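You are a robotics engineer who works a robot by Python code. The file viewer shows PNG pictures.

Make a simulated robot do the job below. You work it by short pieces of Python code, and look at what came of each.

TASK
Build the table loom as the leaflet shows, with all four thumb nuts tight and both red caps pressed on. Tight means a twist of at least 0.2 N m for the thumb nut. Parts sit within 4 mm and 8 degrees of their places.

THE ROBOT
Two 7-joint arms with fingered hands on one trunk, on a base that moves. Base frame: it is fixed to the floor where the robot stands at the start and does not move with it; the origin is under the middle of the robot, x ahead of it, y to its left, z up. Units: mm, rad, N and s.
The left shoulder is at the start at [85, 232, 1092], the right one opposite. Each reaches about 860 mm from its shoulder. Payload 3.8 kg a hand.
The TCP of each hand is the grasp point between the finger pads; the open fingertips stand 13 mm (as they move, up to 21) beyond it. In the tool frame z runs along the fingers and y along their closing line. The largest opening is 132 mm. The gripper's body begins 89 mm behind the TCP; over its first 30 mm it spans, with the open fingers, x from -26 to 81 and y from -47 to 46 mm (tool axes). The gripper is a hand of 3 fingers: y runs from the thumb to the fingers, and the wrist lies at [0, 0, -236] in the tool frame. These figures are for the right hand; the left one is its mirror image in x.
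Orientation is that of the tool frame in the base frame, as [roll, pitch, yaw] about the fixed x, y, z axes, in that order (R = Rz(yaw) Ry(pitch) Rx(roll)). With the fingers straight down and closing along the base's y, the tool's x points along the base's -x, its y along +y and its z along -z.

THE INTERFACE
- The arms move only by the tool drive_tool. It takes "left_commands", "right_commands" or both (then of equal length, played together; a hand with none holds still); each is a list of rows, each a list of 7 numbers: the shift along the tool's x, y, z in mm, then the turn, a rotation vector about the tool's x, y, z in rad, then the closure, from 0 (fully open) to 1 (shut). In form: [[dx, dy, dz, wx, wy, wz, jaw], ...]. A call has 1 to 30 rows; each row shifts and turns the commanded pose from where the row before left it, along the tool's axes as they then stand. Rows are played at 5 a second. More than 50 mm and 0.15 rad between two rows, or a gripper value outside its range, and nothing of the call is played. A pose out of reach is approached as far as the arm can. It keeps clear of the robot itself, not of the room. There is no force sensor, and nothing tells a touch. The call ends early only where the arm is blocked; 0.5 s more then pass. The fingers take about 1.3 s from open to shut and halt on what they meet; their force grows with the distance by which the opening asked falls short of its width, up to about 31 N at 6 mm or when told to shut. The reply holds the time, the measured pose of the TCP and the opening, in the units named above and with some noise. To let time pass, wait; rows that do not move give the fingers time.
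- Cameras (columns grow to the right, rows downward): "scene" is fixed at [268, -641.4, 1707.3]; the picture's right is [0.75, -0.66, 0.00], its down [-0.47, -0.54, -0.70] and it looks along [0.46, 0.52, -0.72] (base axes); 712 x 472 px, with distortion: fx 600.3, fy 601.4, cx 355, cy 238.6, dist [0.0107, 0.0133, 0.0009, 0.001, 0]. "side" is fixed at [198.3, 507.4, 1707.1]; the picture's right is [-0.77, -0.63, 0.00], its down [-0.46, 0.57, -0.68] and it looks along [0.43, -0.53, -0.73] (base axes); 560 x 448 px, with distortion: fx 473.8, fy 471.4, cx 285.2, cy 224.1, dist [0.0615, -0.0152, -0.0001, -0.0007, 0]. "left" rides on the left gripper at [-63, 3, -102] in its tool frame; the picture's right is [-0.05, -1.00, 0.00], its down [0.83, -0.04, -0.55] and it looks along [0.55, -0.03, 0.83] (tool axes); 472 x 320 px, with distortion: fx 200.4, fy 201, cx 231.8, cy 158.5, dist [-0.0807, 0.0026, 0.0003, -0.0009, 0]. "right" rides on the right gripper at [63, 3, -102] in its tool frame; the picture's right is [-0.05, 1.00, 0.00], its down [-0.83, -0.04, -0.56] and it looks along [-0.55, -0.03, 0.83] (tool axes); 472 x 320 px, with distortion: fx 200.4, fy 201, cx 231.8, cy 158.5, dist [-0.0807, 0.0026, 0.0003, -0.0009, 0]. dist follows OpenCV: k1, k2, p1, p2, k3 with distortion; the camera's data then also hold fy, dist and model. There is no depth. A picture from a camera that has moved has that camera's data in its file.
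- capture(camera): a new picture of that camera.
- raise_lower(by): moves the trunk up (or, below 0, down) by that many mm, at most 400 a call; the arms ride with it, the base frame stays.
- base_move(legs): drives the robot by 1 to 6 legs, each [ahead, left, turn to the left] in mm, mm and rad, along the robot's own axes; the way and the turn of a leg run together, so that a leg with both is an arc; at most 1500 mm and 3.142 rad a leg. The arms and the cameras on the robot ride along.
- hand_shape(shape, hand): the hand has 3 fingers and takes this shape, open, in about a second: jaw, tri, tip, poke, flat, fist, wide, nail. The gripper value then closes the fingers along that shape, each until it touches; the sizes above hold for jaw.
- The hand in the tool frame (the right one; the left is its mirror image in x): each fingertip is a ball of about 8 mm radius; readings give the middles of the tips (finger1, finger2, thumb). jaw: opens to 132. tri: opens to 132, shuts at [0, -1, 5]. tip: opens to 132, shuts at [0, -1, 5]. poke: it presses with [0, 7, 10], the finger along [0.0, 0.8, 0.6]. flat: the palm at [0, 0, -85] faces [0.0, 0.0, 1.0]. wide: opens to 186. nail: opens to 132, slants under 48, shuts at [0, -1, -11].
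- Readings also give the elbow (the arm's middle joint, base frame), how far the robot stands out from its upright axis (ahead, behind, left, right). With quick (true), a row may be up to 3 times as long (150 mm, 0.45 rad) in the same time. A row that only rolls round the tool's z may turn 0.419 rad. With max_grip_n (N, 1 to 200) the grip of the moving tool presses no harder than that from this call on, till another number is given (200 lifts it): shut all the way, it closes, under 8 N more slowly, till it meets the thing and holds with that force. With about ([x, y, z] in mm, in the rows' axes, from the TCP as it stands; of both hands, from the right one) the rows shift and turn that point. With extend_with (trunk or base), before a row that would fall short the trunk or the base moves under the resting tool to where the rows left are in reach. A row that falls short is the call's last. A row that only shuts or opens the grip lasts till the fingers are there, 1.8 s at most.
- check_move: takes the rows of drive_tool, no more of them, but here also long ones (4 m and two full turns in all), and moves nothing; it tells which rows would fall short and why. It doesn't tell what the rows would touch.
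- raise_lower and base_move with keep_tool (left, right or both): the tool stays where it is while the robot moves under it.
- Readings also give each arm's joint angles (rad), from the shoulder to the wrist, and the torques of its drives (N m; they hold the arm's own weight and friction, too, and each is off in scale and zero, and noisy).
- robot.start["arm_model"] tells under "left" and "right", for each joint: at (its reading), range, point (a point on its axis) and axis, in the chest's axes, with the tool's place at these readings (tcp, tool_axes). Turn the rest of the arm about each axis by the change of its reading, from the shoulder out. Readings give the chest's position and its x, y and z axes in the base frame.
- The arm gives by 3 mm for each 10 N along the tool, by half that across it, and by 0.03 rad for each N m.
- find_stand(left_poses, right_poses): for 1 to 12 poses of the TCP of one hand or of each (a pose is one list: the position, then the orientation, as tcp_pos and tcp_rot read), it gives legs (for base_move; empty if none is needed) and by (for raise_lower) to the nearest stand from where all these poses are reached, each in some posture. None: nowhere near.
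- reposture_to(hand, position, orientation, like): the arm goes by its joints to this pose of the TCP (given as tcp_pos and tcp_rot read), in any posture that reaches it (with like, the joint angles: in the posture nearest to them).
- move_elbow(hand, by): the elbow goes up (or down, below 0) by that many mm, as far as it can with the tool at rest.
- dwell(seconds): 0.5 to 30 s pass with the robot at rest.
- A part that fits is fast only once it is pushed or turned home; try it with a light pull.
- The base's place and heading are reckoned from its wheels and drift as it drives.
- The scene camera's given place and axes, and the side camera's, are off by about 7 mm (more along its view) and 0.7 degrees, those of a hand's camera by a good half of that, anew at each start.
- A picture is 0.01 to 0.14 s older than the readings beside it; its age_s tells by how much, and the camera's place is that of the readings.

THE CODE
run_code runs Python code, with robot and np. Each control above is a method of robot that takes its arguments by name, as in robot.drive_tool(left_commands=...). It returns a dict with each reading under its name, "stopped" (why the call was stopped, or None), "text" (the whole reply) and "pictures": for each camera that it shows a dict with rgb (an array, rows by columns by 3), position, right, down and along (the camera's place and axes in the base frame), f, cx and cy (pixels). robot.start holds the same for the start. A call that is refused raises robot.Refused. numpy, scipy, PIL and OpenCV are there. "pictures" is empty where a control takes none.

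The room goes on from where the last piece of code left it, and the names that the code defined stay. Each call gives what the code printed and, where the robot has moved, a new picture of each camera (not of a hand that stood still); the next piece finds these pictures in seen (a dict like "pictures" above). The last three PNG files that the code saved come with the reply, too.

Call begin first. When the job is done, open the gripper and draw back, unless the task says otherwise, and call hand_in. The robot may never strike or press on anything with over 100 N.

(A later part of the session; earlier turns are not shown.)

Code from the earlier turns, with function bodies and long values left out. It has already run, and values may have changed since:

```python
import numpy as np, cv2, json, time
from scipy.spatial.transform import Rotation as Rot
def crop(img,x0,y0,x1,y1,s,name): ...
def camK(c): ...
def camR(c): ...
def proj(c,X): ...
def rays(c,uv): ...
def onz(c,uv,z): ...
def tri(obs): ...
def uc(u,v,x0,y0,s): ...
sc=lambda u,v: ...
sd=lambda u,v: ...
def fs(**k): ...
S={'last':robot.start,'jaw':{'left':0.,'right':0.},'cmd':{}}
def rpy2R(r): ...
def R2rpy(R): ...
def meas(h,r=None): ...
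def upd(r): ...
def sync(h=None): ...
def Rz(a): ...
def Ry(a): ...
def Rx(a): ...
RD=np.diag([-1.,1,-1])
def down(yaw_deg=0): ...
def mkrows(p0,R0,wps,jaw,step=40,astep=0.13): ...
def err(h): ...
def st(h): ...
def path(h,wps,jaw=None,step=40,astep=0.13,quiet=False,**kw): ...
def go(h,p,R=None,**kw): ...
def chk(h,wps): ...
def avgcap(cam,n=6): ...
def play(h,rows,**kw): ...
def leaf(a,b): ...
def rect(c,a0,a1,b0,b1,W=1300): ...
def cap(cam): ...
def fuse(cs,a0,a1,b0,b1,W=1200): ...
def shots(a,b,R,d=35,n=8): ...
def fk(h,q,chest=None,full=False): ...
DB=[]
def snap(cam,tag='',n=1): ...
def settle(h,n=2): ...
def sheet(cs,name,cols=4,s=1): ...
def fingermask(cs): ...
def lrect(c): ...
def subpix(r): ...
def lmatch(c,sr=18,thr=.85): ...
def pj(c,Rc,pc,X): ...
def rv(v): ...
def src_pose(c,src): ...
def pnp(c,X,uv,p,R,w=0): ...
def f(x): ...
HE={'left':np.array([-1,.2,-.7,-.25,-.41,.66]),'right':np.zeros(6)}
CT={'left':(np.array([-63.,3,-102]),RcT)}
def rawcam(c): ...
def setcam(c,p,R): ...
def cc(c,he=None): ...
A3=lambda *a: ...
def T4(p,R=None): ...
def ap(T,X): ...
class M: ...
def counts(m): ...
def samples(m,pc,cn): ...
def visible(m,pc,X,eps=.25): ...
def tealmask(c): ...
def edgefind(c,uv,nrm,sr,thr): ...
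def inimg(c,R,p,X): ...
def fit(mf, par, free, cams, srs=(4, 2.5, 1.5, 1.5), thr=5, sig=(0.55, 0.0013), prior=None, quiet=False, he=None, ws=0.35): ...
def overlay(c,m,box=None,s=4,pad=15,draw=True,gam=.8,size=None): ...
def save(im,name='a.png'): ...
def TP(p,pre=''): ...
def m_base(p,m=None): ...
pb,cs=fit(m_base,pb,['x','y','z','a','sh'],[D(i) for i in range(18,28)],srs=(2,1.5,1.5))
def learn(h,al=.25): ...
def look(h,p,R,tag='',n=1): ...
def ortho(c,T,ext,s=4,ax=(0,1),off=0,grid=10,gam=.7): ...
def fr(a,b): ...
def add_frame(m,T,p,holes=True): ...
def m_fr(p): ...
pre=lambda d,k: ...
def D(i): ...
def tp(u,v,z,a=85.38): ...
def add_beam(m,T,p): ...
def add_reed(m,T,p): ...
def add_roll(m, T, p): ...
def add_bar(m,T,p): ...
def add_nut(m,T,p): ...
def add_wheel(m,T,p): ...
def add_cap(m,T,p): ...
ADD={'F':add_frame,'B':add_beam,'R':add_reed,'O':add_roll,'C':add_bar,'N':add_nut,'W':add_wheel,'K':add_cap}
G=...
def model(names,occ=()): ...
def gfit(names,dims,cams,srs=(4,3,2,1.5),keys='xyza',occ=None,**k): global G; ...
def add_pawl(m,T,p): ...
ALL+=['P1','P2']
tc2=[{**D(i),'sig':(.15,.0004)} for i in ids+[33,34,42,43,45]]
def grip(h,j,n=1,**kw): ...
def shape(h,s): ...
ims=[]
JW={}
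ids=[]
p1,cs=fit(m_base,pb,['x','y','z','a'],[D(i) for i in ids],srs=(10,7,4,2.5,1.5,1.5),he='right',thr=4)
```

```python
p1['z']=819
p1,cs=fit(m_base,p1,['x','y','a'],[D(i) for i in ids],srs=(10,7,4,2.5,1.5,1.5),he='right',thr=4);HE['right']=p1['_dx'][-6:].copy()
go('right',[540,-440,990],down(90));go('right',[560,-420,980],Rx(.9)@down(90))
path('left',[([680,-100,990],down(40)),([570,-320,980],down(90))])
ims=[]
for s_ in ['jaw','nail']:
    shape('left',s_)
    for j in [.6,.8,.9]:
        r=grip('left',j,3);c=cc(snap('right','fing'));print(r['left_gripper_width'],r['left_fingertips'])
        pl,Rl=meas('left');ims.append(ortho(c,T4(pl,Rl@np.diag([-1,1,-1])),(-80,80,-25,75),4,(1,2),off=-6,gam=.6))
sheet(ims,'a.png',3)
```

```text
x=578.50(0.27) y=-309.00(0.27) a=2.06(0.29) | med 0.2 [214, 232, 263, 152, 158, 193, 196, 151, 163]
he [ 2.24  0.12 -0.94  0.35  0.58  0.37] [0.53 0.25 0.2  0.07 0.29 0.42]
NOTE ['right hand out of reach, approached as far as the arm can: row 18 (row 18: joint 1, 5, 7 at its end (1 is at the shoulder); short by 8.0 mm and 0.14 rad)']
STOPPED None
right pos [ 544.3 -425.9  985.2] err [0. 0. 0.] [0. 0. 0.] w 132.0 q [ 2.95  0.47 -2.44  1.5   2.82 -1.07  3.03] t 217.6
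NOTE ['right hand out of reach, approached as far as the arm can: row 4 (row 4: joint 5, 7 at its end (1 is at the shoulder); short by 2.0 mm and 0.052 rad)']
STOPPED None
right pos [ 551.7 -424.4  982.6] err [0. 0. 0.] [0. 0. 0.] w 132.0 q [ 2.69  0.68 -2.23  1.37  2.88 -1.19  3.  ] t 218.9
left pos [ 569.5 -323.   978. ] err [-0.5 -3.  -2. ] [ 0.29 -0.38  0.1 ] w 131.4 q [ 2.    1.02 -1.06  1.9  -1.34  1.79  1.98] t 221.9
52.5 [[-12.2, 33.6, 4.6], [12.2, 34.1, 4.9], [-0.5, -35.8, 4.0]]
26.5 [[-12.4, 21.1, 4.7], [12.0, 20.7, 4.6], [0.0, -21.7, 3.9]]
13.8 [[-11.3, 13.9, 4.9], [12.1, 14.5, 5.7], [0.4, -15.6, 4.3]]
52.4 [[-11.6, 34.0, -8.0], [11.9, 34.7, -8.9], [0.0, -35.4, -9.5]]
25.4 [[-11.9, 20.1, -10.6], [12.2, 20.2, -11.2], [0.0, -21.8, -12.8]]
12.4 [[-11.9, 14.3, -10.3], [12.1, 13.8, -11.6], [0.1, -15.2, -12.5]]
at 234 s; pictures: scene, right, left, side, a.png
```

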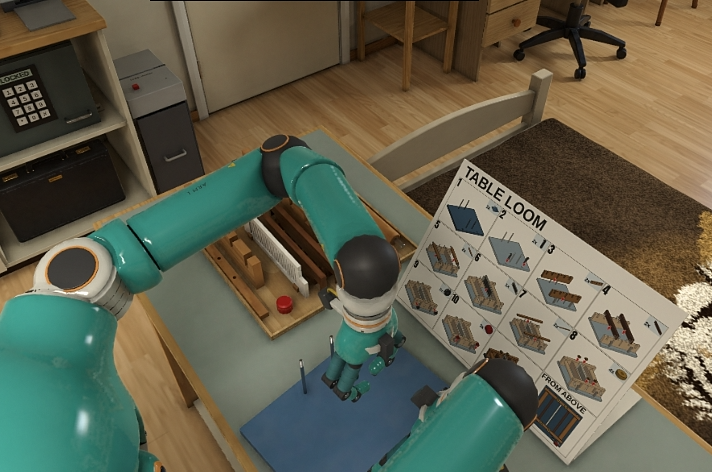

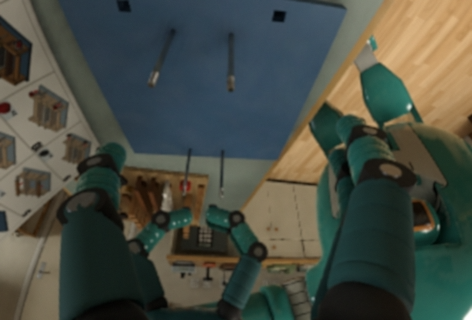

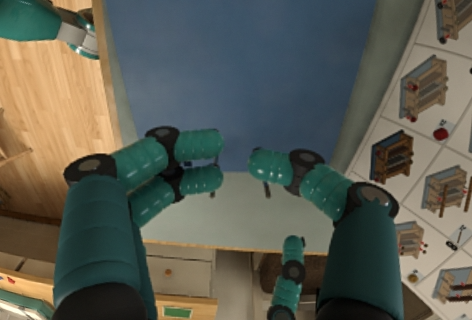

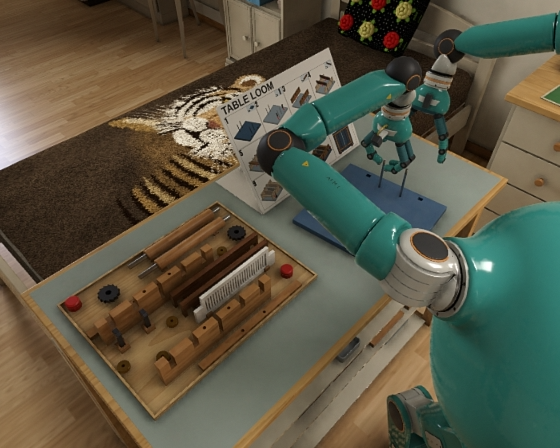

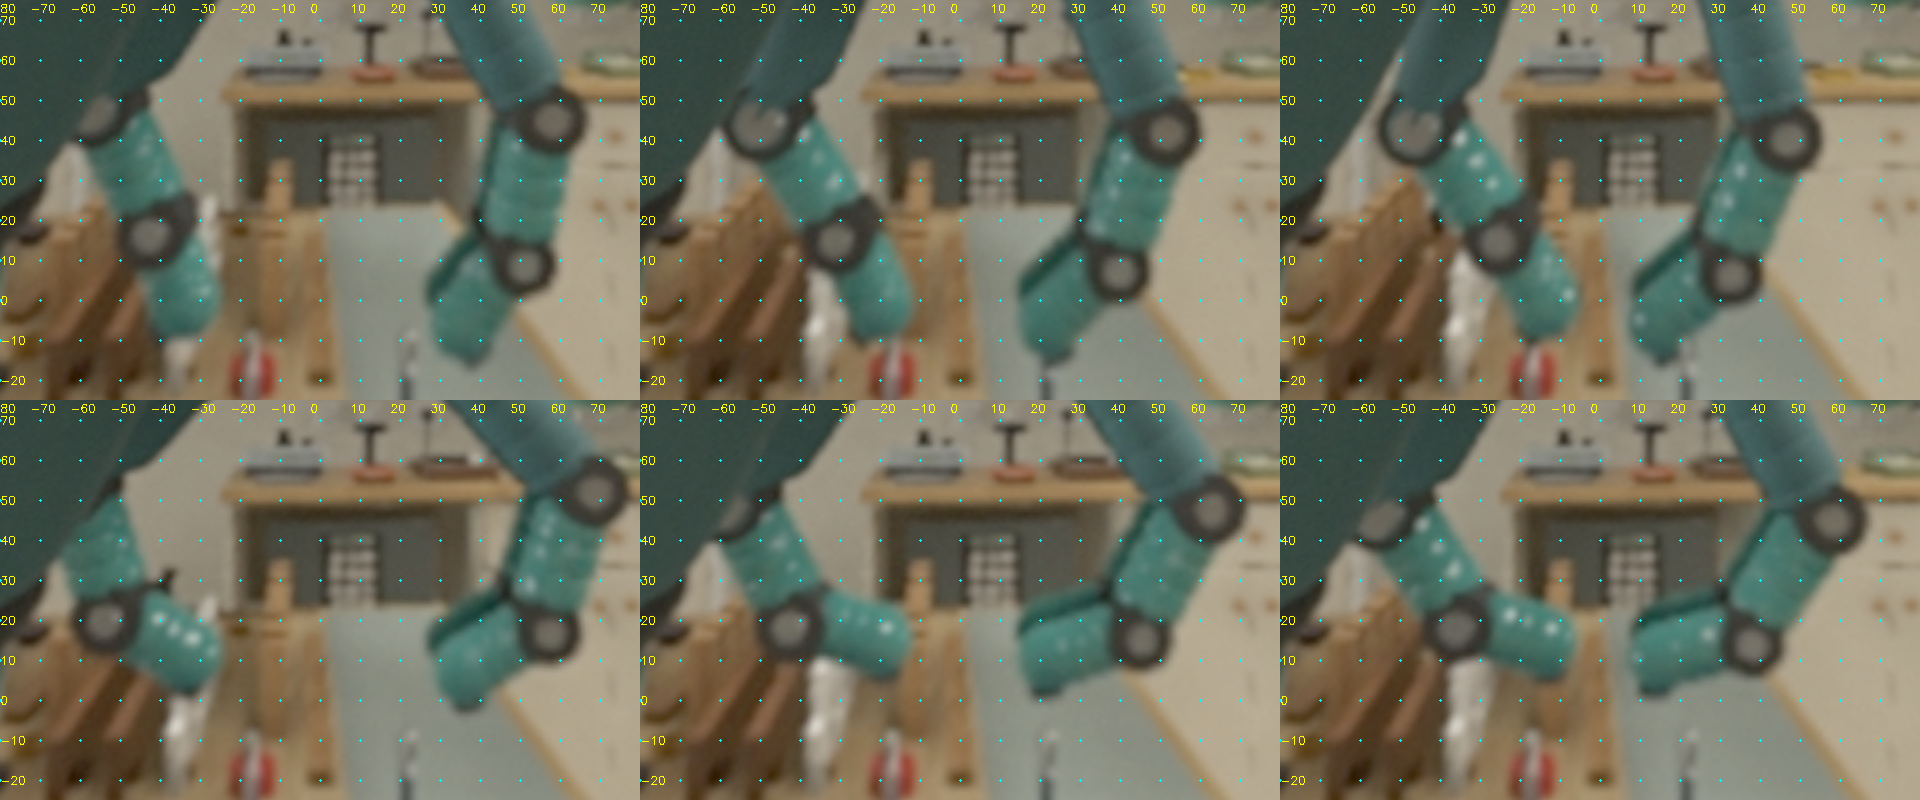

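```python
class Short(Exception): pass
def path(h,wps,jaw=None,step=40,astep=0.13,quiet=False,soft=False,**kw):
    jaw=S['jaw'][h] if jaw is None else jaw
    rows,_,_=mkrows(*S['cmd'][h],wps,jaw,step,astep)
    r=play(h,rows,**kw)
    if not quiet or S['bad']: st(h)
    if S['bad'] and not soft: raise Short(h)
    return r
def repost(h,p,R,like=None):
    k={'like':list(map(float,like))} if like is not None else {}
    r=upd(robot.reposture_to(hand=h,position=[float(v) for v in p],orientation=[float(v) for v in R2rpy(R)],**k))
    S['cmd'][h]=(np.array(p,float),R.copy());st(h)
    if r['stopped']: print(r['stopped']);sync(h);raise Short(h)
    return r
shape('left','jaw')
go('left',[660,-120,1000],down(60))
go('right',[470,-500,1040],soft=True)
QR0=[2.12,1.21,-1.07,1.97,1.96,-1.81,-0.86];PARK=[330,-620,1040]
repost('right',PARK,down(-20),QR0)
ids=[]
for p,y in [([580,-300,950],90),([580,-400,950],92),([560,-380,950],0),([640,-400,950],0),([580,-400,950],-60),([600,-380,950],140),([580,-250,950],0)]:
    ids.append(look('left',p,down(y),'base2'));st('left')
pb,cs=fit(m_base,pb,['x','y','z','a'],[D(i) for i in ids],srs=(4,2.5,1.5,1.5));print(pb['_dx'].reshape(-1,6))
```

```text
left pos [ 660.4 -119.1  999.7] err [ 0.4  0.9 -0.3] [ 0.19 -0.01  0.02] w 131.7 q [ 1.74  1.71 -0.86  2.05 -1.2   1.78  0.95] t 236.6
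right pos [ 468.2 -500.8 1041. ] err [-1.8 -0.8  1. ] [ 0.13 -0.08  0.18] w 132.0 q [ 2.81  1.02 -2.22  1.55  2.75 -1.35  3.  ] t 237.9
right pos [ 330.8 -619.5 1041.2] err [0.8 0.5 1.2] [ 0.09  0.15 -0.03] w 132.0 q [ 2.4   1.58 -1.46  1.96  2.05 -1.75 -0.9 ] t 243.0
left pos [ 578.8 -300.1  949.7] err [-0.9  -0.07 -0.22] [ 0.3  -0.03 -0.05] w 131.7 q [ 1.94  1.09 -1.03  1.97 -1.36  1.78  1.96] t 245.0
left pos [ 579.6 -399.4  948.5] err [-0.3   0.45 -1.13] [ 0.14 -0.19 -0.18] w 131.7 q [ 2.03  0.81 -1.1   1.62 -1.46  1.78  1.93] t 246.4
left pos [ 559.3 -380.7  948.8] err [-0.52 -0.52 -0.9 ] [0.11 0.13 0.11] w 131.7 q [ 2.06  0.87 -1.15  1.74 -1.39  1.74  0.4 ] t 249.9
left pos [ 640.  -397.8  948.2] err [ 0.    1.65 -1.35] [-0.07  0.09  0.07] w 131.7 q [ 2.06  0.85 -1.17  1.45 -1.46  1.75  0.12] t 251.3
left pos [ 580.  -398.9  949.7] err [-0.    0.83 -0.22] [ 0.03 -0.06  0.2 ] w 131.7 q [ 2.03  0.81 -1.11  1.62 -1.46  1.77 -0.72] t 254.0
NOTE ['left hand out of reach, approached as far as the arm can: row 19 (row 19: joint 7 at its end (1 is at the shoulder); short by 1.0 mm and 0.122 rad)']
STOPPED None
left pos [ 595.3 -384.3  949. ] err [0. 0. 0.] [0. 0. 0.] w 131.7 q [ 1.86  0.78 -0.87  1.64 -1.59  1.94 -3.01] t 258.3
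Traceback (most recent call last):
  File "code28", line 23, in <module>
    ids.append(look('left',p,down(y),'base2'));st('left')
               ~~~~^^^^^^^^^^^^^^^^^^^^^^^^^^
  File "code19", line 6, in look
    go(h,p,R,quiet=True);settle(h,1);c=snap(h,tag,n);learn(h);return c['id']
    ~~^^^^^^^^^^^^^^^^^^
  File "code4", line 55, in go
    def go(h,p,R=None,**kw): return path(h,[(p,R)],**kw)
                                    ~~~~^^^^^^^^^^^^^^^^
  File "code28", line 8, in path
    if S['bad'] and not soft: raise Short(h)
                              ^^^^^^^^^^^^^^
Short: left
at 258 s; pictures: scene, right, left, side
```

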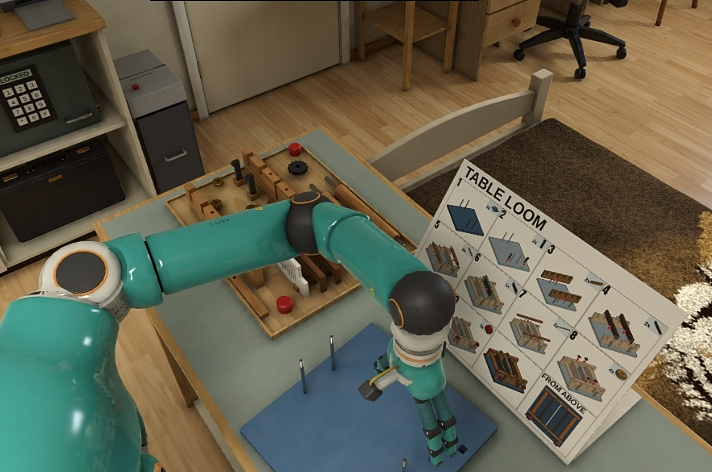

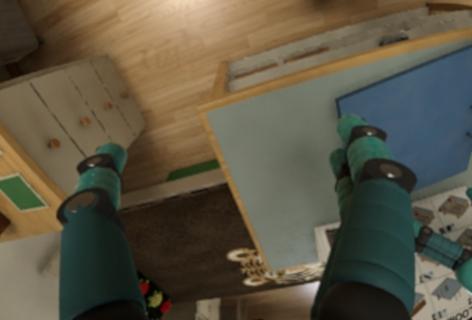

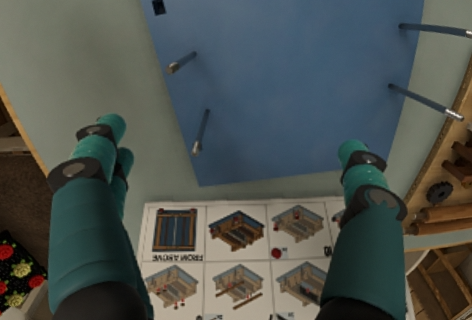

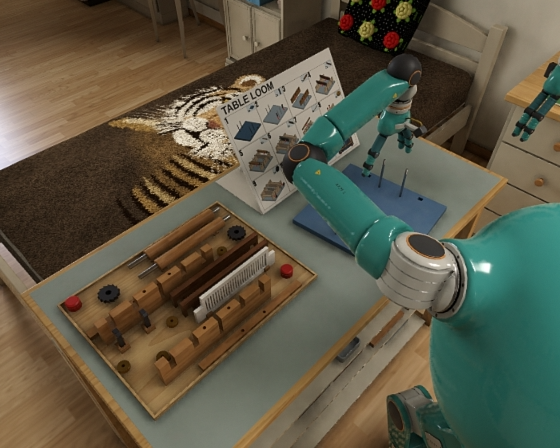

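```python
def curyaw(h):
    R=S['cmd'][h][1];y=np.degrees(np.arctan2(-R[1,0],-R[0,0]));q=S['last'][h+'_joint angles'][6]
    g=np.degrees(q+.4) if h=='left' else -np.degrees(q+.75)
    return y+360*round((g-y)/360)
def goy(h,pts,yaw,**kw):
    # pts: one point or a list; the yaw turns evenly along the way, not wrapped
    pts=np.atleast_2d(np.array(pts,float));p0=S['cmd'][h][0];y0=curyaw(h)
    P_=np.vstack([p0,pts]);d=np.r_[0,np.cumsum(np.linalg.norm(np.diff(P_,axis=0),axis=1)+1e-6)];w=[]
    for i in range(len(pts)):
        k=int(np.ceil(abs(yaw-y0)*(d[i+1]-d[i])/d[-1]/80+1e-6))
        for j in range(1,k+1):
            t=j/k;w.append((P_[i]+t*(P_[i+1]-P_[i]),down(y0+(yaw-y0)*(d[i]+t*(d[i+1]-d[i]))/d[-1])))
    return path(h,w,**kw)
def looky(h,p,yaw,tag='',n=1):
    goy(h,p,yaw,quiet=True);settle(h,1);c=snap(h,tag,n);learn(h);return c['id']
def TC(h):
    t,Rc=CT[h];he=HE[h];return T4(t+Rc@he[:3],Rc@rv(he[3:]*.01))
def Tcam(c): return T4(c['position'],camR(c).T)
inv=np.linalg.inv
def vtool(c): return Tcam(c)@inv(TC(c['cam']))
ids+=[looky('left',[580,-250,950],0,'base2'),looky('left',[600,-380,950],130,'base2')]
pb,cs=fit(m_base,pb,['x','y','z','a'],[D(i) for i in ids],srs=(4,2.5,1.5,1.5));print(pb['_dx'].reshape(-1,6))
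G.update({k:v for k,v in pb.items() if k not in('x','y','z','a','_dx')});G.update(pre({k:pb[k] for k in 'xyza'},'Z0'))
def add_base(m,T,p):
    q={**p,'x':0,'y':0,'z':0,'a':0};o=m_base(q)
    for e in o.e:
        m.e.append((e[0],ap(T,e[1]),ap(T,e[2]),*e[3:]) if e[0]!='circ' else (e[0],ap(T,e[1]),T[:3,:3]@e[2],T[:3,:3]@e[3],*e[4:]))
    for s in o.s: m.s.append(('box',T@s[1],*s[2:]) if s[0]=='box' else ('cyl',ap(T,s[1]),ap(T,s[2]),s[3]))
ADD['Z']=add_base;ALL.append('Z0');G.update(hs=12.8,ht=10.8,sr=2.9,sh=96.8)
def jw(w): return float(np.clip(1-w/131.5,0,1))
def near(c,names):
    out=[]
    for n in names:
        if np.linalg.norm(TP(G,n)[:2,3]-c['position'][:2])<330: out.append(n)
    return out
def loc(h,refs,tag='',n=2,srs=(2.5,1.5,1.5),quiet=False,setcmd=True,sig=(1,.003)):
    # where the tool is, by the camera, against parts whose place is known
    c=snap(h,tag,n);c1={**cc(c),'sig':sig}
    p,cs=fit(model(refs,[k for k in near(c1,ALL) if k not in refs]),G,[],[c1],srs=srs,quiet=quiet)
    c['ref']=(cs[0]['position'],camR(cs[0]).T);T=vtool(cs[0]);pc,Rc=S['cmd'][h]
    if not quiet: print('vis',T[:3,3],'-cmd',T[:3,3]-pc,np.degrees(Rot.from_matrix(T[:3,:3]@Rc.T).as_rotvec()),'-meas',T[:3,3]-meas(h)[0])
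    if setcmd: S['cmd'][h]=(T[:3,3].copy(),T[:3,:3].copy())
    return cs[0],T
goy('left',[[680,-100,960],[740,200,950]],-4.6)
grip('left',jw(24),2)
go('left',[G['P1x'],G['P1y'],905],down(-4.6))
c,T=loc('left',['F1','F2','P1','P2','N1','N2','N3','C2'])
save(overlay(c,model(['F1','F2','P1','P2','N1','N2','N3','C2'])(G),box=(0,0,472,320),s=3))
```

```text
x=578.13(0.23) y=-309.34(0.24) z=819.00(0.23) a=2.22(0.04) | med 0.18 [157, 142, 178, 211, 238, 208, 156]
[[ 0.33 -0.02  0.63 -0.02 -0.09 -0.01]
 [-0.23  0.75 -0.39  0.1  -0.01  0.05]
 [ 0.04  0.48  0.02  0.07 -0.03 -0.07]
 [ 0.46 -0.93  0.21 -0.02  0.02  0.15]
 [ 0.3  -0.13 -0.1  -0.13 -0.05  0.01]
 [-0.65 -0.36 -0.58 -0.09  0.04 -0.12]
 [-0.25  0.2   0.21 -0.01  0.01  0.  ]]
left pos [742.  201.4 950.6] err [2.  1.4 0.6] [-0.06 -0.28 -0.07] w 131.7 q [ 2.01  2.33 -1.58  1.66 -1.3   1.61 -1.28] t 273.1
left pos [763.7 272.3 906.6] err [-0.86  1.15  1.6 ] [-0.16 -0.16 -0.08] w 23.5 q [ 2.    2.29 -1.77  1.41 -1.28  1.47 -1.53] t 276.6
 | med 0.22 [880]
vis [763.61 271.72 905.28] -cmd [-0.95  0.56  0.28] [-0.17 -0.18 -0.12] -meas [-0.09 -0.58 -1.32]
at 277 s; pictures: scene, left, side, a.png
```

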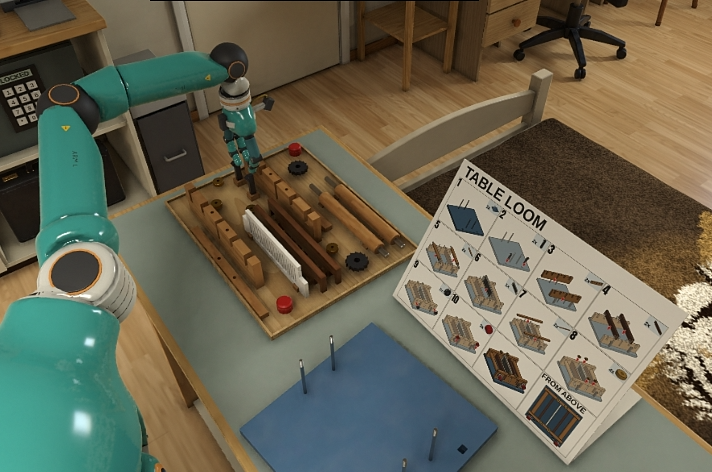

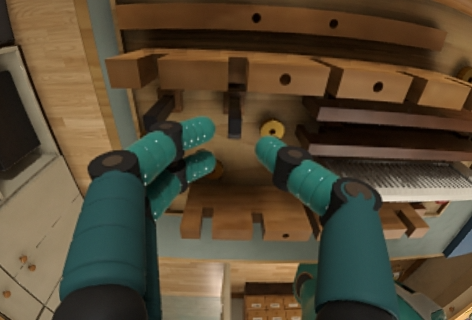

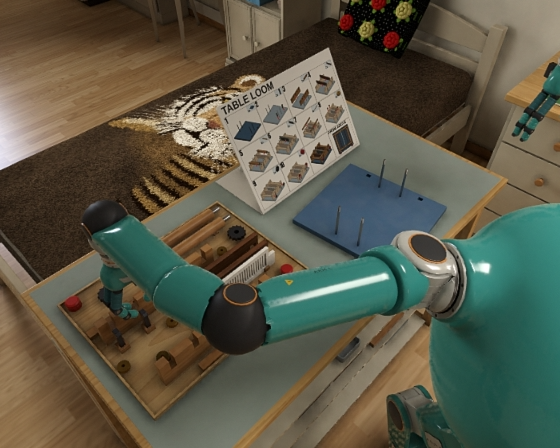

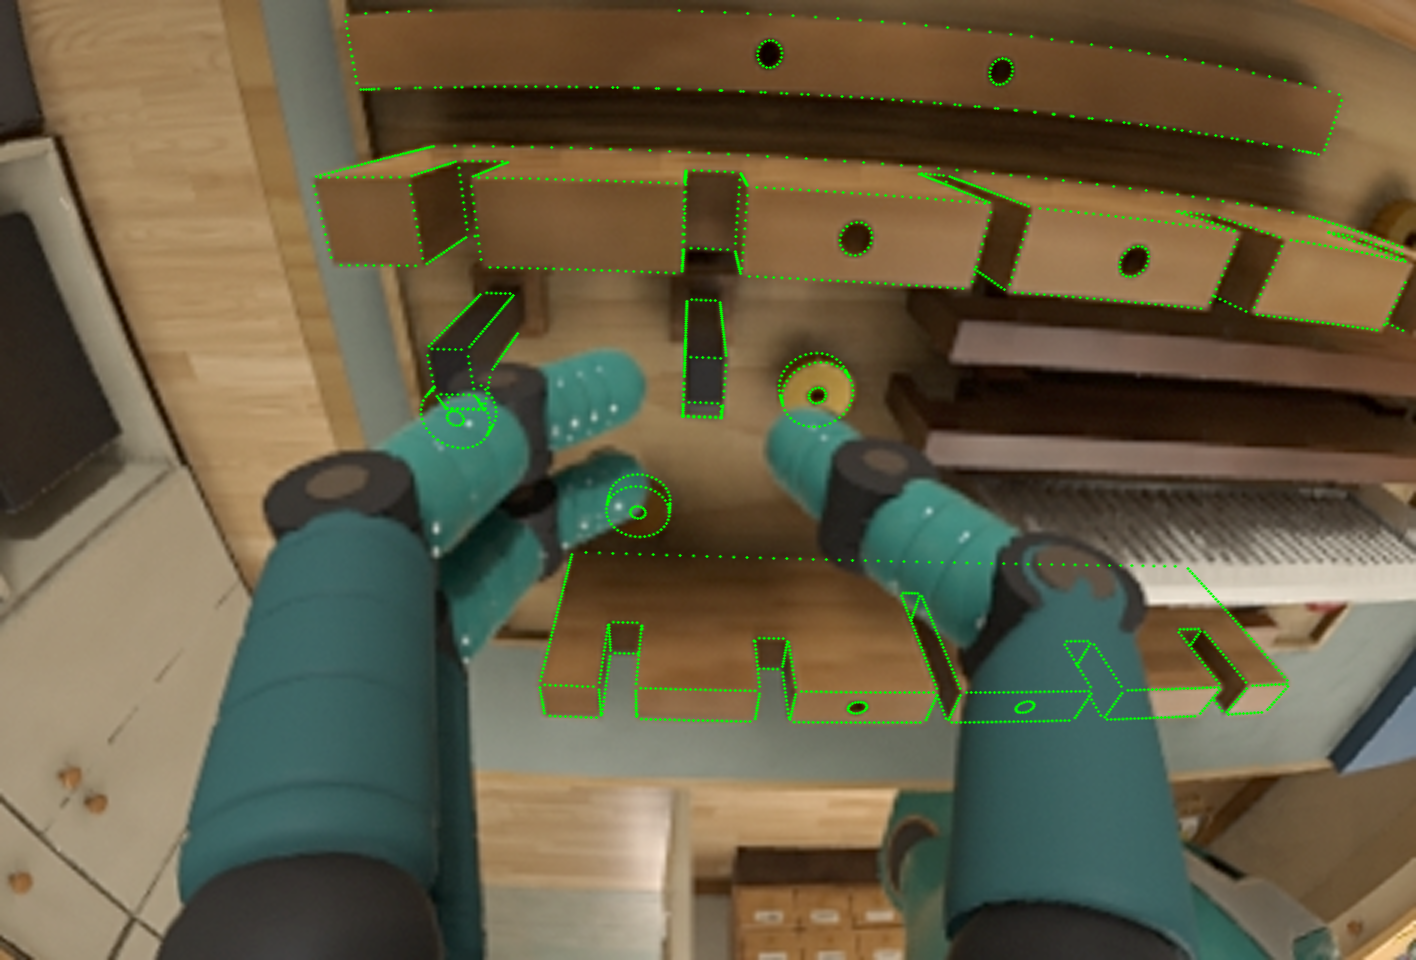

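```python
REFT=['F1','F2','P2','N1','N2','N3','C2']
go('left',[G['P1x'],G['P1y'],880],down(-4.6),step=12);c,T=loc('left',REFT)
go('left',[G['P1x'],G['P1y'],858],down(-4.6),step=8);c,T=loc('left',REFT)
i1=overlay(c,model(['P1'])(G),box=(150,70,330,230),s=5,gam=.6)
r=grip('left',1,3,max_grip_n=6);print(r['left_gripper_width'],r['left_fingertips'])
c,T=loc('left',REFT,setcmd=False)
i2=overlay(c,model(['P1'])(G),box=(150,70,330,230),s=5,gam=.6)
sheet([i1,i2],'a.png',2)
```

```text
left pos [765.5 271.4 880.4] err [0.94 0.25 0.4 ] [ 0.16  0.1  -0.02] w 23.5 q [ 1.98  2.27 -1.84  1.42 -1.26  1.39 -1.53] t 277.6
 | med 0.21 [755]
vis [765.01 270.64 879.73] -cmd [ 0.46 -0.52 -0.27] [ 0.27  0.11 -0.08] -meas [-0.49 -0.76 -0.67]
left pos [766.7 270.6 856.6] err [ 2.14 -0.55 -1.4 ] [-0.1  -0.11  0.04] w 23.5 q [ 2.02  2.26 -1.94  1.43 -1.26  1.32 -1.53] t 278.6
 | med 0.22 [701]
vis [765.5  270.31 857.  ] -cmd [ 0.95 -0.84 -1.  ] [ 0.12 -0.03 -0.05] -meas [-1.2  -0.29  0.4 ]
0.9 [[-12.6, 6.8, 5.6], [11.6, 9.2, 6.1], [-0.5, -9.7, 4.0]]
 | med 0.23 [711]
vis [765.23 270.06 857.58] -cmd [-0.28 -0.26  0.57] [-0.17 -0.19 -0.02] -meas [0.23 0.16 0.68]
at 280 s; pictures: scene, left, side, a.png
```

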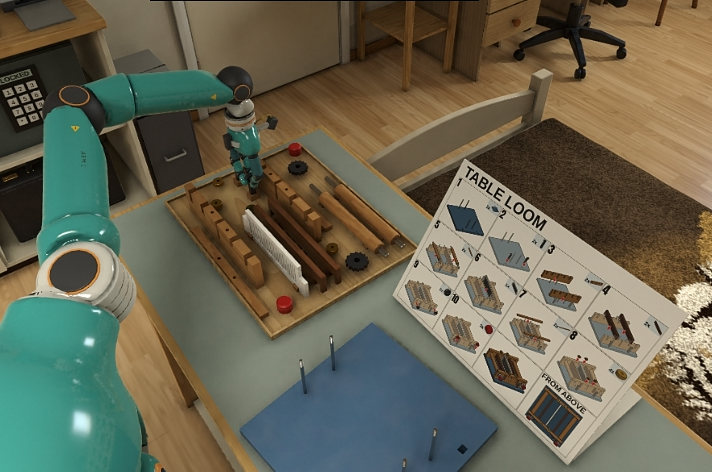

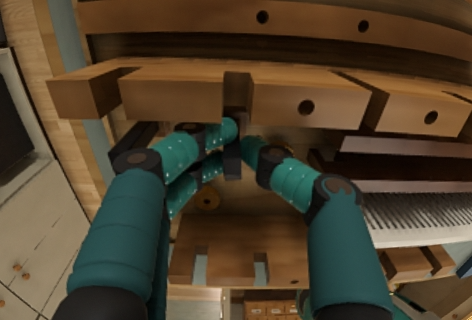

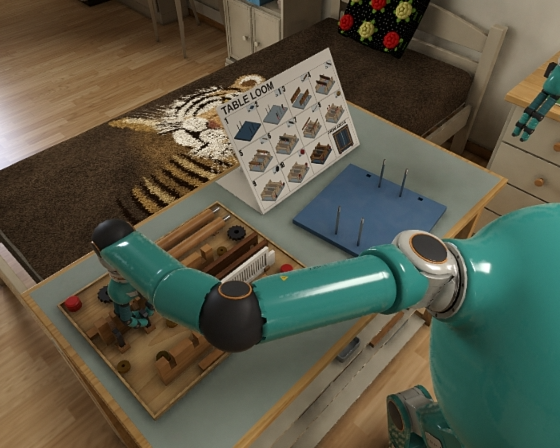

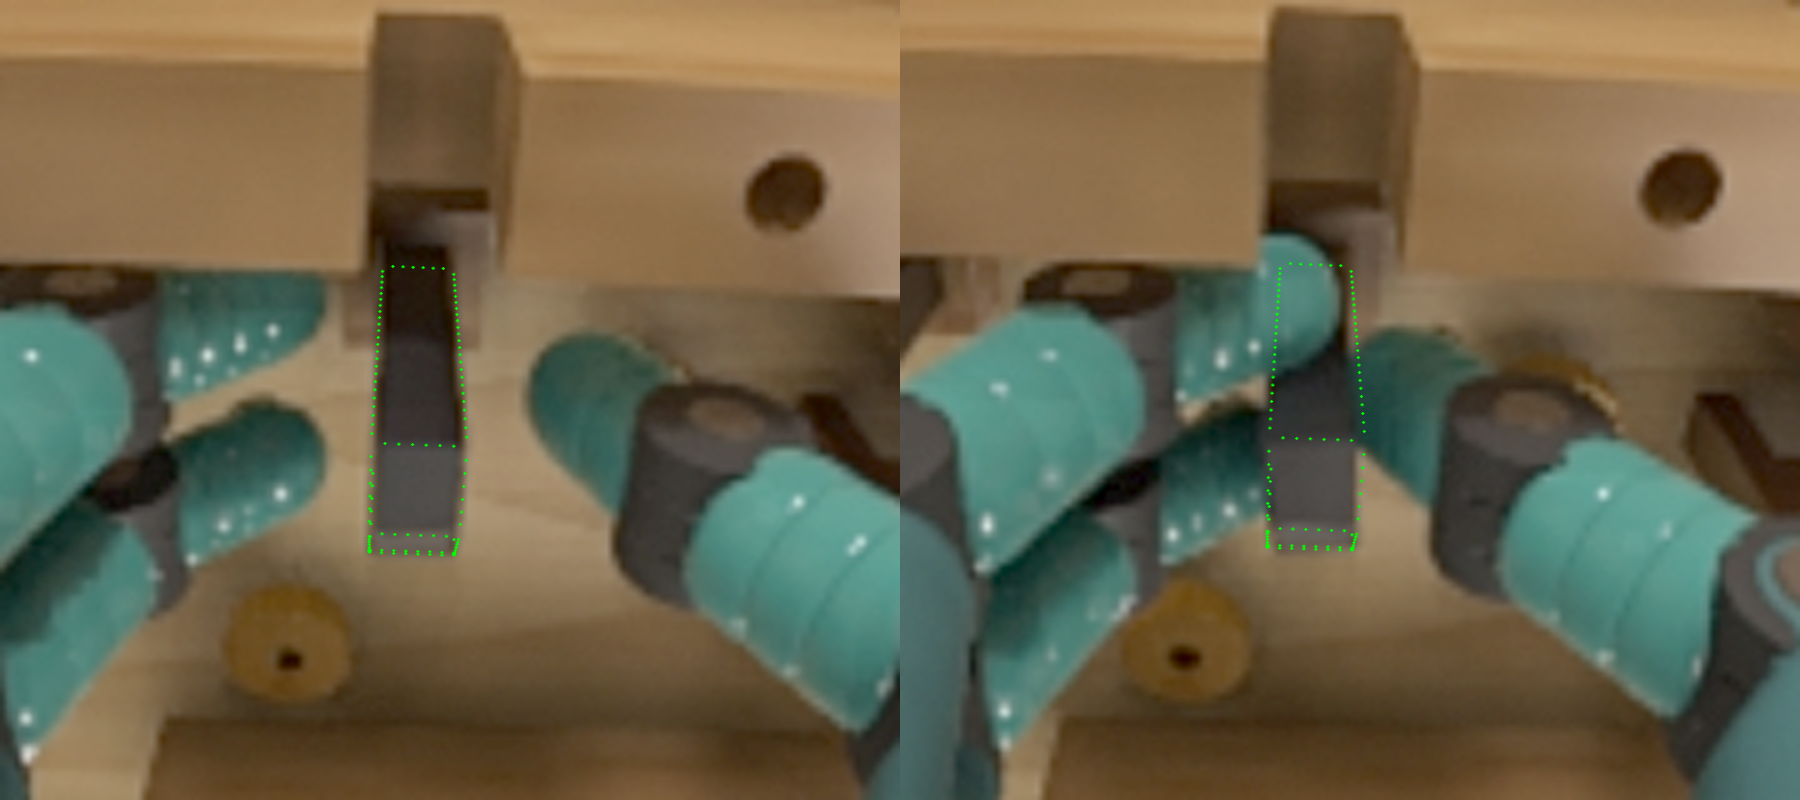

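```python
r=grip('left',1,3,max_grip_n=10);print(r['left_gripper_width'],r['left_fingertips'])
c,T=loc('left',REFT,setcmd=False)
H1=inv(T)@TP(G,'P1');print(H1)
p,R=S['cmd']['left'];r=go('left',p+[0,0,20],step=3);print(r['left_gripper_width'],r['left_fingertips'])
r=go('left',p+[-5,0,90],step=15);print(r['left_gripper_width'],r['left_fingertips'])
ALL.remove('P1')
c,T=loc('left',REFT)
def setT(n,T):
    e=Rot.from_matrix(T[:3,:3]).as_euler('ZYX',degrees=True)
    G.update({n+'x':T[0,3],n+'y':T[1,3],n+'z':T[2,3],n+'a':e[0],n+'ry':e[1],n+'rx':e[2]})
G['pH']=66;setT('P1',T@H1)
save(overlay(c,model(['P1'])(G),box=(150,70,330,230),s=6,gam=.6))
```

```text
0.4 [[-11.5, 4.9, 4.0], [11.6, 9.2, 6.1], [-0.4, -9.5, 3.6]]
 | med 0.22 [717]
vis [765.18 270.18 857.53] -cmd [-0.32 -0.14  0.53] [-0.16 -0.19 -0.03] -meas [0.28 0.18 0.63]
[[  1.    -0.    -0.     0.64]
 [ -0.    -1.    -0.     0.91]
 [ -0.     0.    -1.   -15.77]
 [  0.     0.     0.     1.  ]]
left pos [765.5 269.5 877.1] err [-0.   -0.81  0.1 ] [-0.28 -0.18  0.09] w 1.2 q [ 2.01  2.28 -1.87  1.42 -1.27  1.39 -1.52] t 283.0
1.2 [[-11.5, 4.9, 4.0], [11.6, 9.2, 6.1], [0.7, -8.8, 2.2]]
left pos [760.1 271.1 949.7] err [-0.4   0.79  2.7 ] [-0.28 -0.18  0.09] w 1.1 q [ 2.01  2.3  -1.65  1.39 -1.31  1.61 -1.52] t 284.5
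1.1 [[-11.5, 4.9, 4.0], [11.6, 9.2, 6.1], [0.7, -8.8, 2.2]]
 | med 0.23 [848]
vis [761.08 270.69 948.86] -cmd [0.58 0.37 1.86] [-0.22 -0.23  0.04] -meas [ 0.98 -0.41 -0.84]
at 284 s; pictures: scene, left, side, a.png
```

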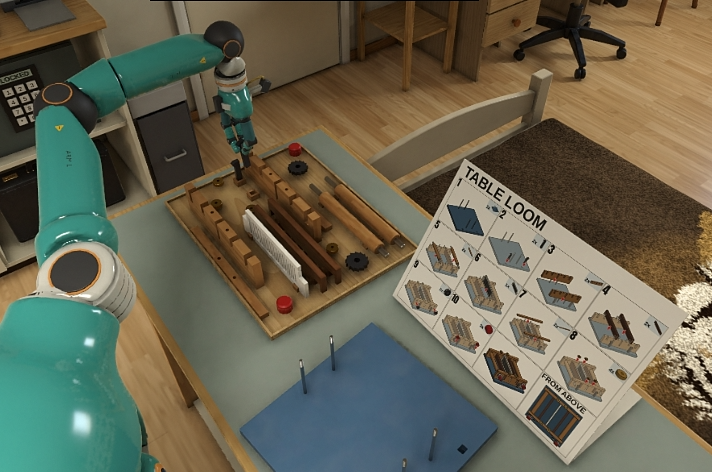

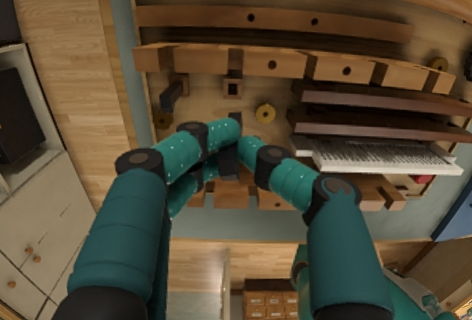

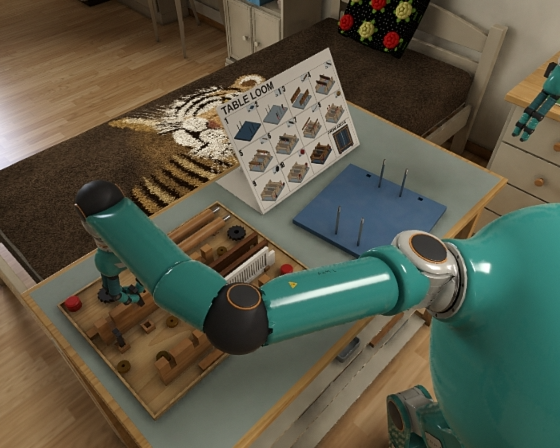

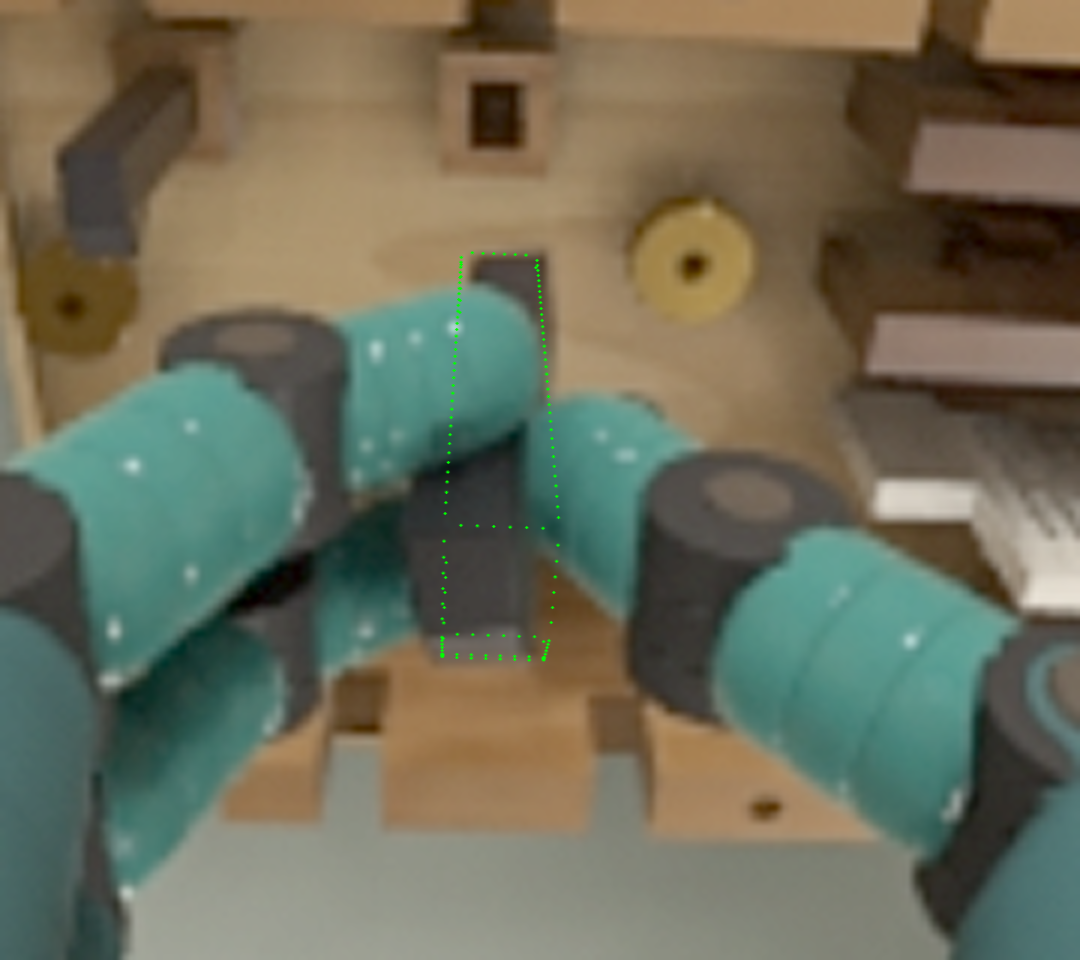

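```python
def LZ(u,v,w=0): return ap(TP(G,'Z0'),[u,v,w])
aZ=G['Z0a']
hole=LZ(-80,-134)
goy('left',[[730,150,1000],[670,-100,1000],[520,-440,1000]],aZ)
go('left',hole+[0,0,50+20],down(aZ),step=25)
def obs(h,tgt,az,d,hgt,tilt):
    a=np.radians(az);p=np.array(tgt,float)+[-d*np.cos(a),-d*np.sin(a),hgt]
    return p,Rz(a)@Ry(-np.radians(tilt))@(RD if h=='right' else down(180))
goy('right',[420,-620,960],60)
p,R=obs('right',hole,85,115,55,25)
chk('right',[(p,R)])
go('right',p,R);settle('right')
def pair(name,H,refs,h='left',n=3,quiet=False,prior=None,srs=(5,3,2,1.5,1.5),keys=('x','y','z','a','ry','rx'),both=True,thr=5):
    # joint fit of the held part and of both hand cameras against the fixed parts
    cs=[{**cc(snap(k,'pair',n)),'sig':(.8,.002)} for k in([h,'right' if h=='left' else 'left'] if both else [h])]
    occ=[k for k in near(cs[0],ALL) if k not in refs and k!=name]
    _,c1=fit(model(refs,occ),G,[],cs,srs=(3,2,1.5),quiet=True)
    T=vtool(c1[0]);setT(name,T@H)
    pr={name+'x':1.5,name+'y':1.5,name+'z':1.,name+'a':5,name+'ry':4,name+'rx':4} if prior is None else {name+k:v for k,v in zip(('x','y','z','a','ry','rx'),prior)}
    for c in c1:c['sig']=(.3,.001)
    p,c2=fit(model(refs+[name],occ),G,[name+k for k in keys],c1,srs=srs,prior=pr,quiet=quiet,thr=thr);p.pop('_dx');G.update(p)
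    T=vtool(c2[0]);return c2,T,inv(T)@TP(G,name)
cs,T,H=pair('P1',H1,['Z0']);print(H)
sheet([overlay(c,model(['P1'],['Z0'])(G),size=(800,900),gam=.6,pad=25) for c in cs],'a.png',2)
```

```text
left pos [ 521.9 -438.8 1001.3] err [1.9 1.2 1.3] [0.2  0.24 0.39] w 2.0 q [ 2.33  0.71 -1.35  1.51 -1.22  1.66  0.42] t 289.1
left pos [ 506.6 -447.5  890.8] err [ 3.22 -1.16  1.8 ] [0.08 0.18 0.33] w 1.9 q [ 2.17  0.65 -1.43  1.61 -1.37  1.49  0.51] t 290.6
right pos [ 420.2 -620.3  959.7] err [ 0.2 -0.3 -0.3] [0.02 0.03 0.25] w 132.0 q [ 2.16  1.33 -1.42  1.81  1.87 -1.6  -2.27] t 293.5
every row is in reach
right fingertips at the last pose, as now bent (base frame): [[419.0, -563.0, 864.0], [421.0, -542.0, 874.0], [568.0, -566.0, 870.0]]
right pos [ 492.3 -559.9  874.2] err [-1.06  1.    0.2 ] [-0.02  0.03  0.13] w 132.0 q [ 1.88  1.11 -1.33  1.51  2.07 -1.39 -2.89] t 295.0
P1x=504.97(0.45) P1y=-444.43(0.34) P1z=907.15(0.38) P1a=-182.20(1.41) P1ry=3.10(0.55) P1rx=0.85(0.50) | med 0.23 [85, 224]
[[  0.99   0.08   0.06   1.36]
 [  0.08  -1.     0.02   2.08]
 [  0.06  -0.02  -1.   -16.93]
 [  0.     0.     0.     1.  ]]
at 296 s; pictures: scene, right, left, side, a.png
```

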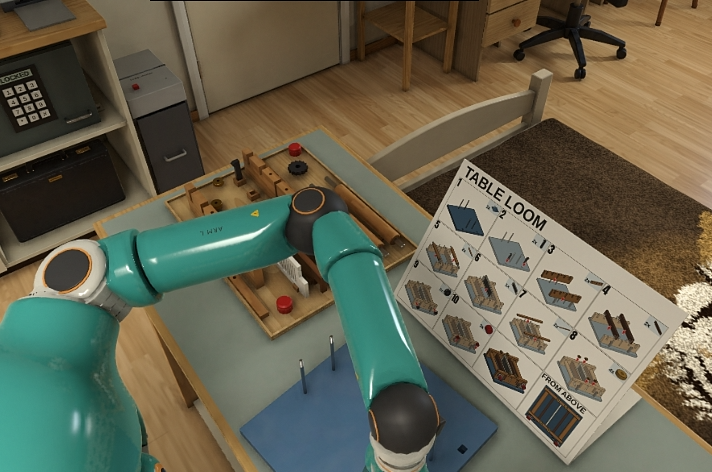

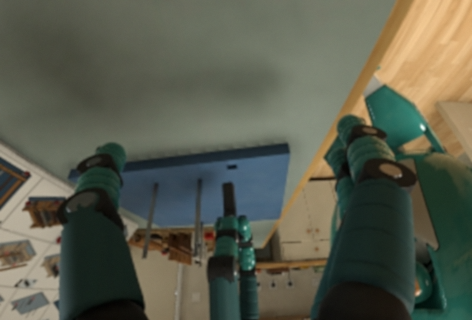

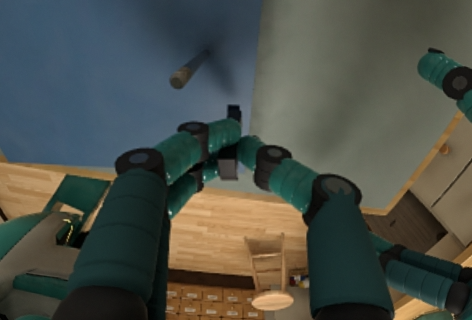

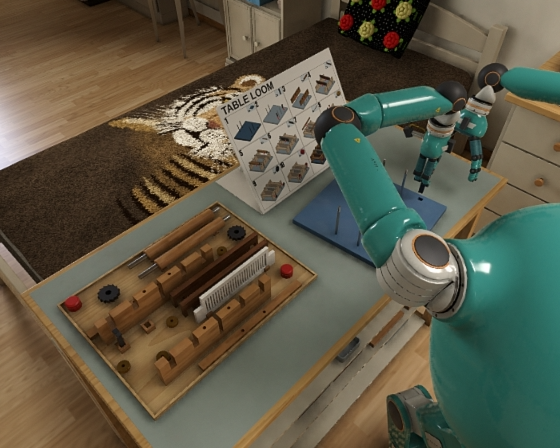

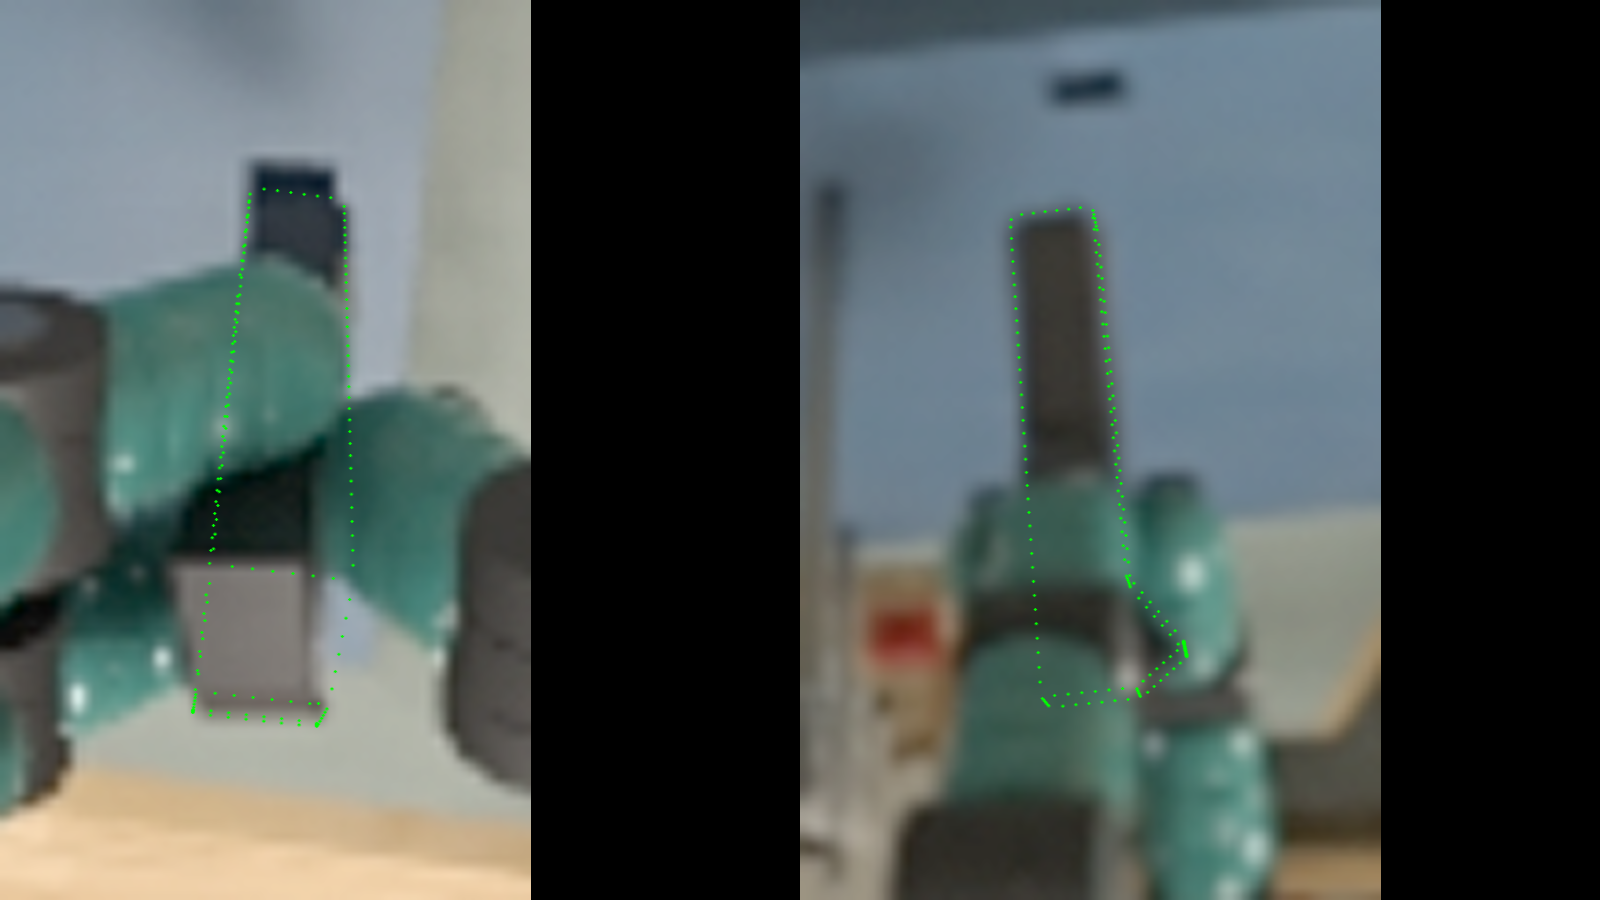

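```python
def tealmask(c):
    if '_fm' not in c:
        x=cv2.GaussianBlur(c['rgb'],(0,0),.7).astype(float)+6
        m=((x[...,1]>1.4*x[...,0])&(x[...,1]>.93*x[...,2])).astype(np.uint8)
        m=cv2.morphologyEx(m,cv2.MORPH_OPEN,np.ones((3,3),np.uint8))
        m=cv2.morphologyEx(m,cv2.MORPH_CLOSE,np.ones((5,5),np.uint8))
        c['_fm']=cv2.dilate(m,np.ones((5,5),np.uint8))
    return c['_fm']
for c in DB: c.pop('_fm',None)
for c in cs: c.pop('_fm',None)
G0=dict(G)
for da,drx in[(10,0),(12,-3),(16,3)]:
    q=dict(G0);q['P1a']+=da;q['P1rx']+=drx;q['P1y']+=1.5
    p,c2=fit(model(['Z0','P1']),q,['P1'+k for k in('x','y','z','a','ry','rx')],cs,srs=(4,3,2,1.5,1.5),prior={'P1z':1,'P1x':2,'P1y':2})
    if da==10:best=(p,c2)
p,c2=best;p.pop('_dx');G.update(p);T=vtool(c2[0]);H1=inv(T)@TP(G,'P1');print(H1)
sheet([overlay(c,model(['P1'],['Z0'])(G),size=(600,900),gam=.6,pad=25) for c in c2],'a.png',2)
```

```text
P1x=505.36(0.36) P1y=-444.18(0.31) P1z=907.48(0.35) P1a=-181.57(1.36) P1ry=2.67(0.45) P1rx=1.33(0.49) | med 0.23 [98, 232]
P1x=505.32(0.36) P1y=-444.23(0.31) P1z=907.45(0.35) P1a=-181.66(1.37) P1ry=2.70(0.46) P1rx=1.28(0.49) | med 0.24 [97, 232]
P1x=505.37(0.36) P1y=-444.16(0.31) P1z=907.48(0.35) P1a=-181.49(1.36) P1ry=2.65(0.46) P1rx=1.37(0.49) | med 0.24 [98, 232]
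[[  1.     0.07   0.05   0.93]
 [  0.07  -1.     0.03   2.29]
 [  0.05  -0.02  -1.   -17.27]
 [  0.     0.     0.     1.  ]]
at 296 s; pictures: a.png
```

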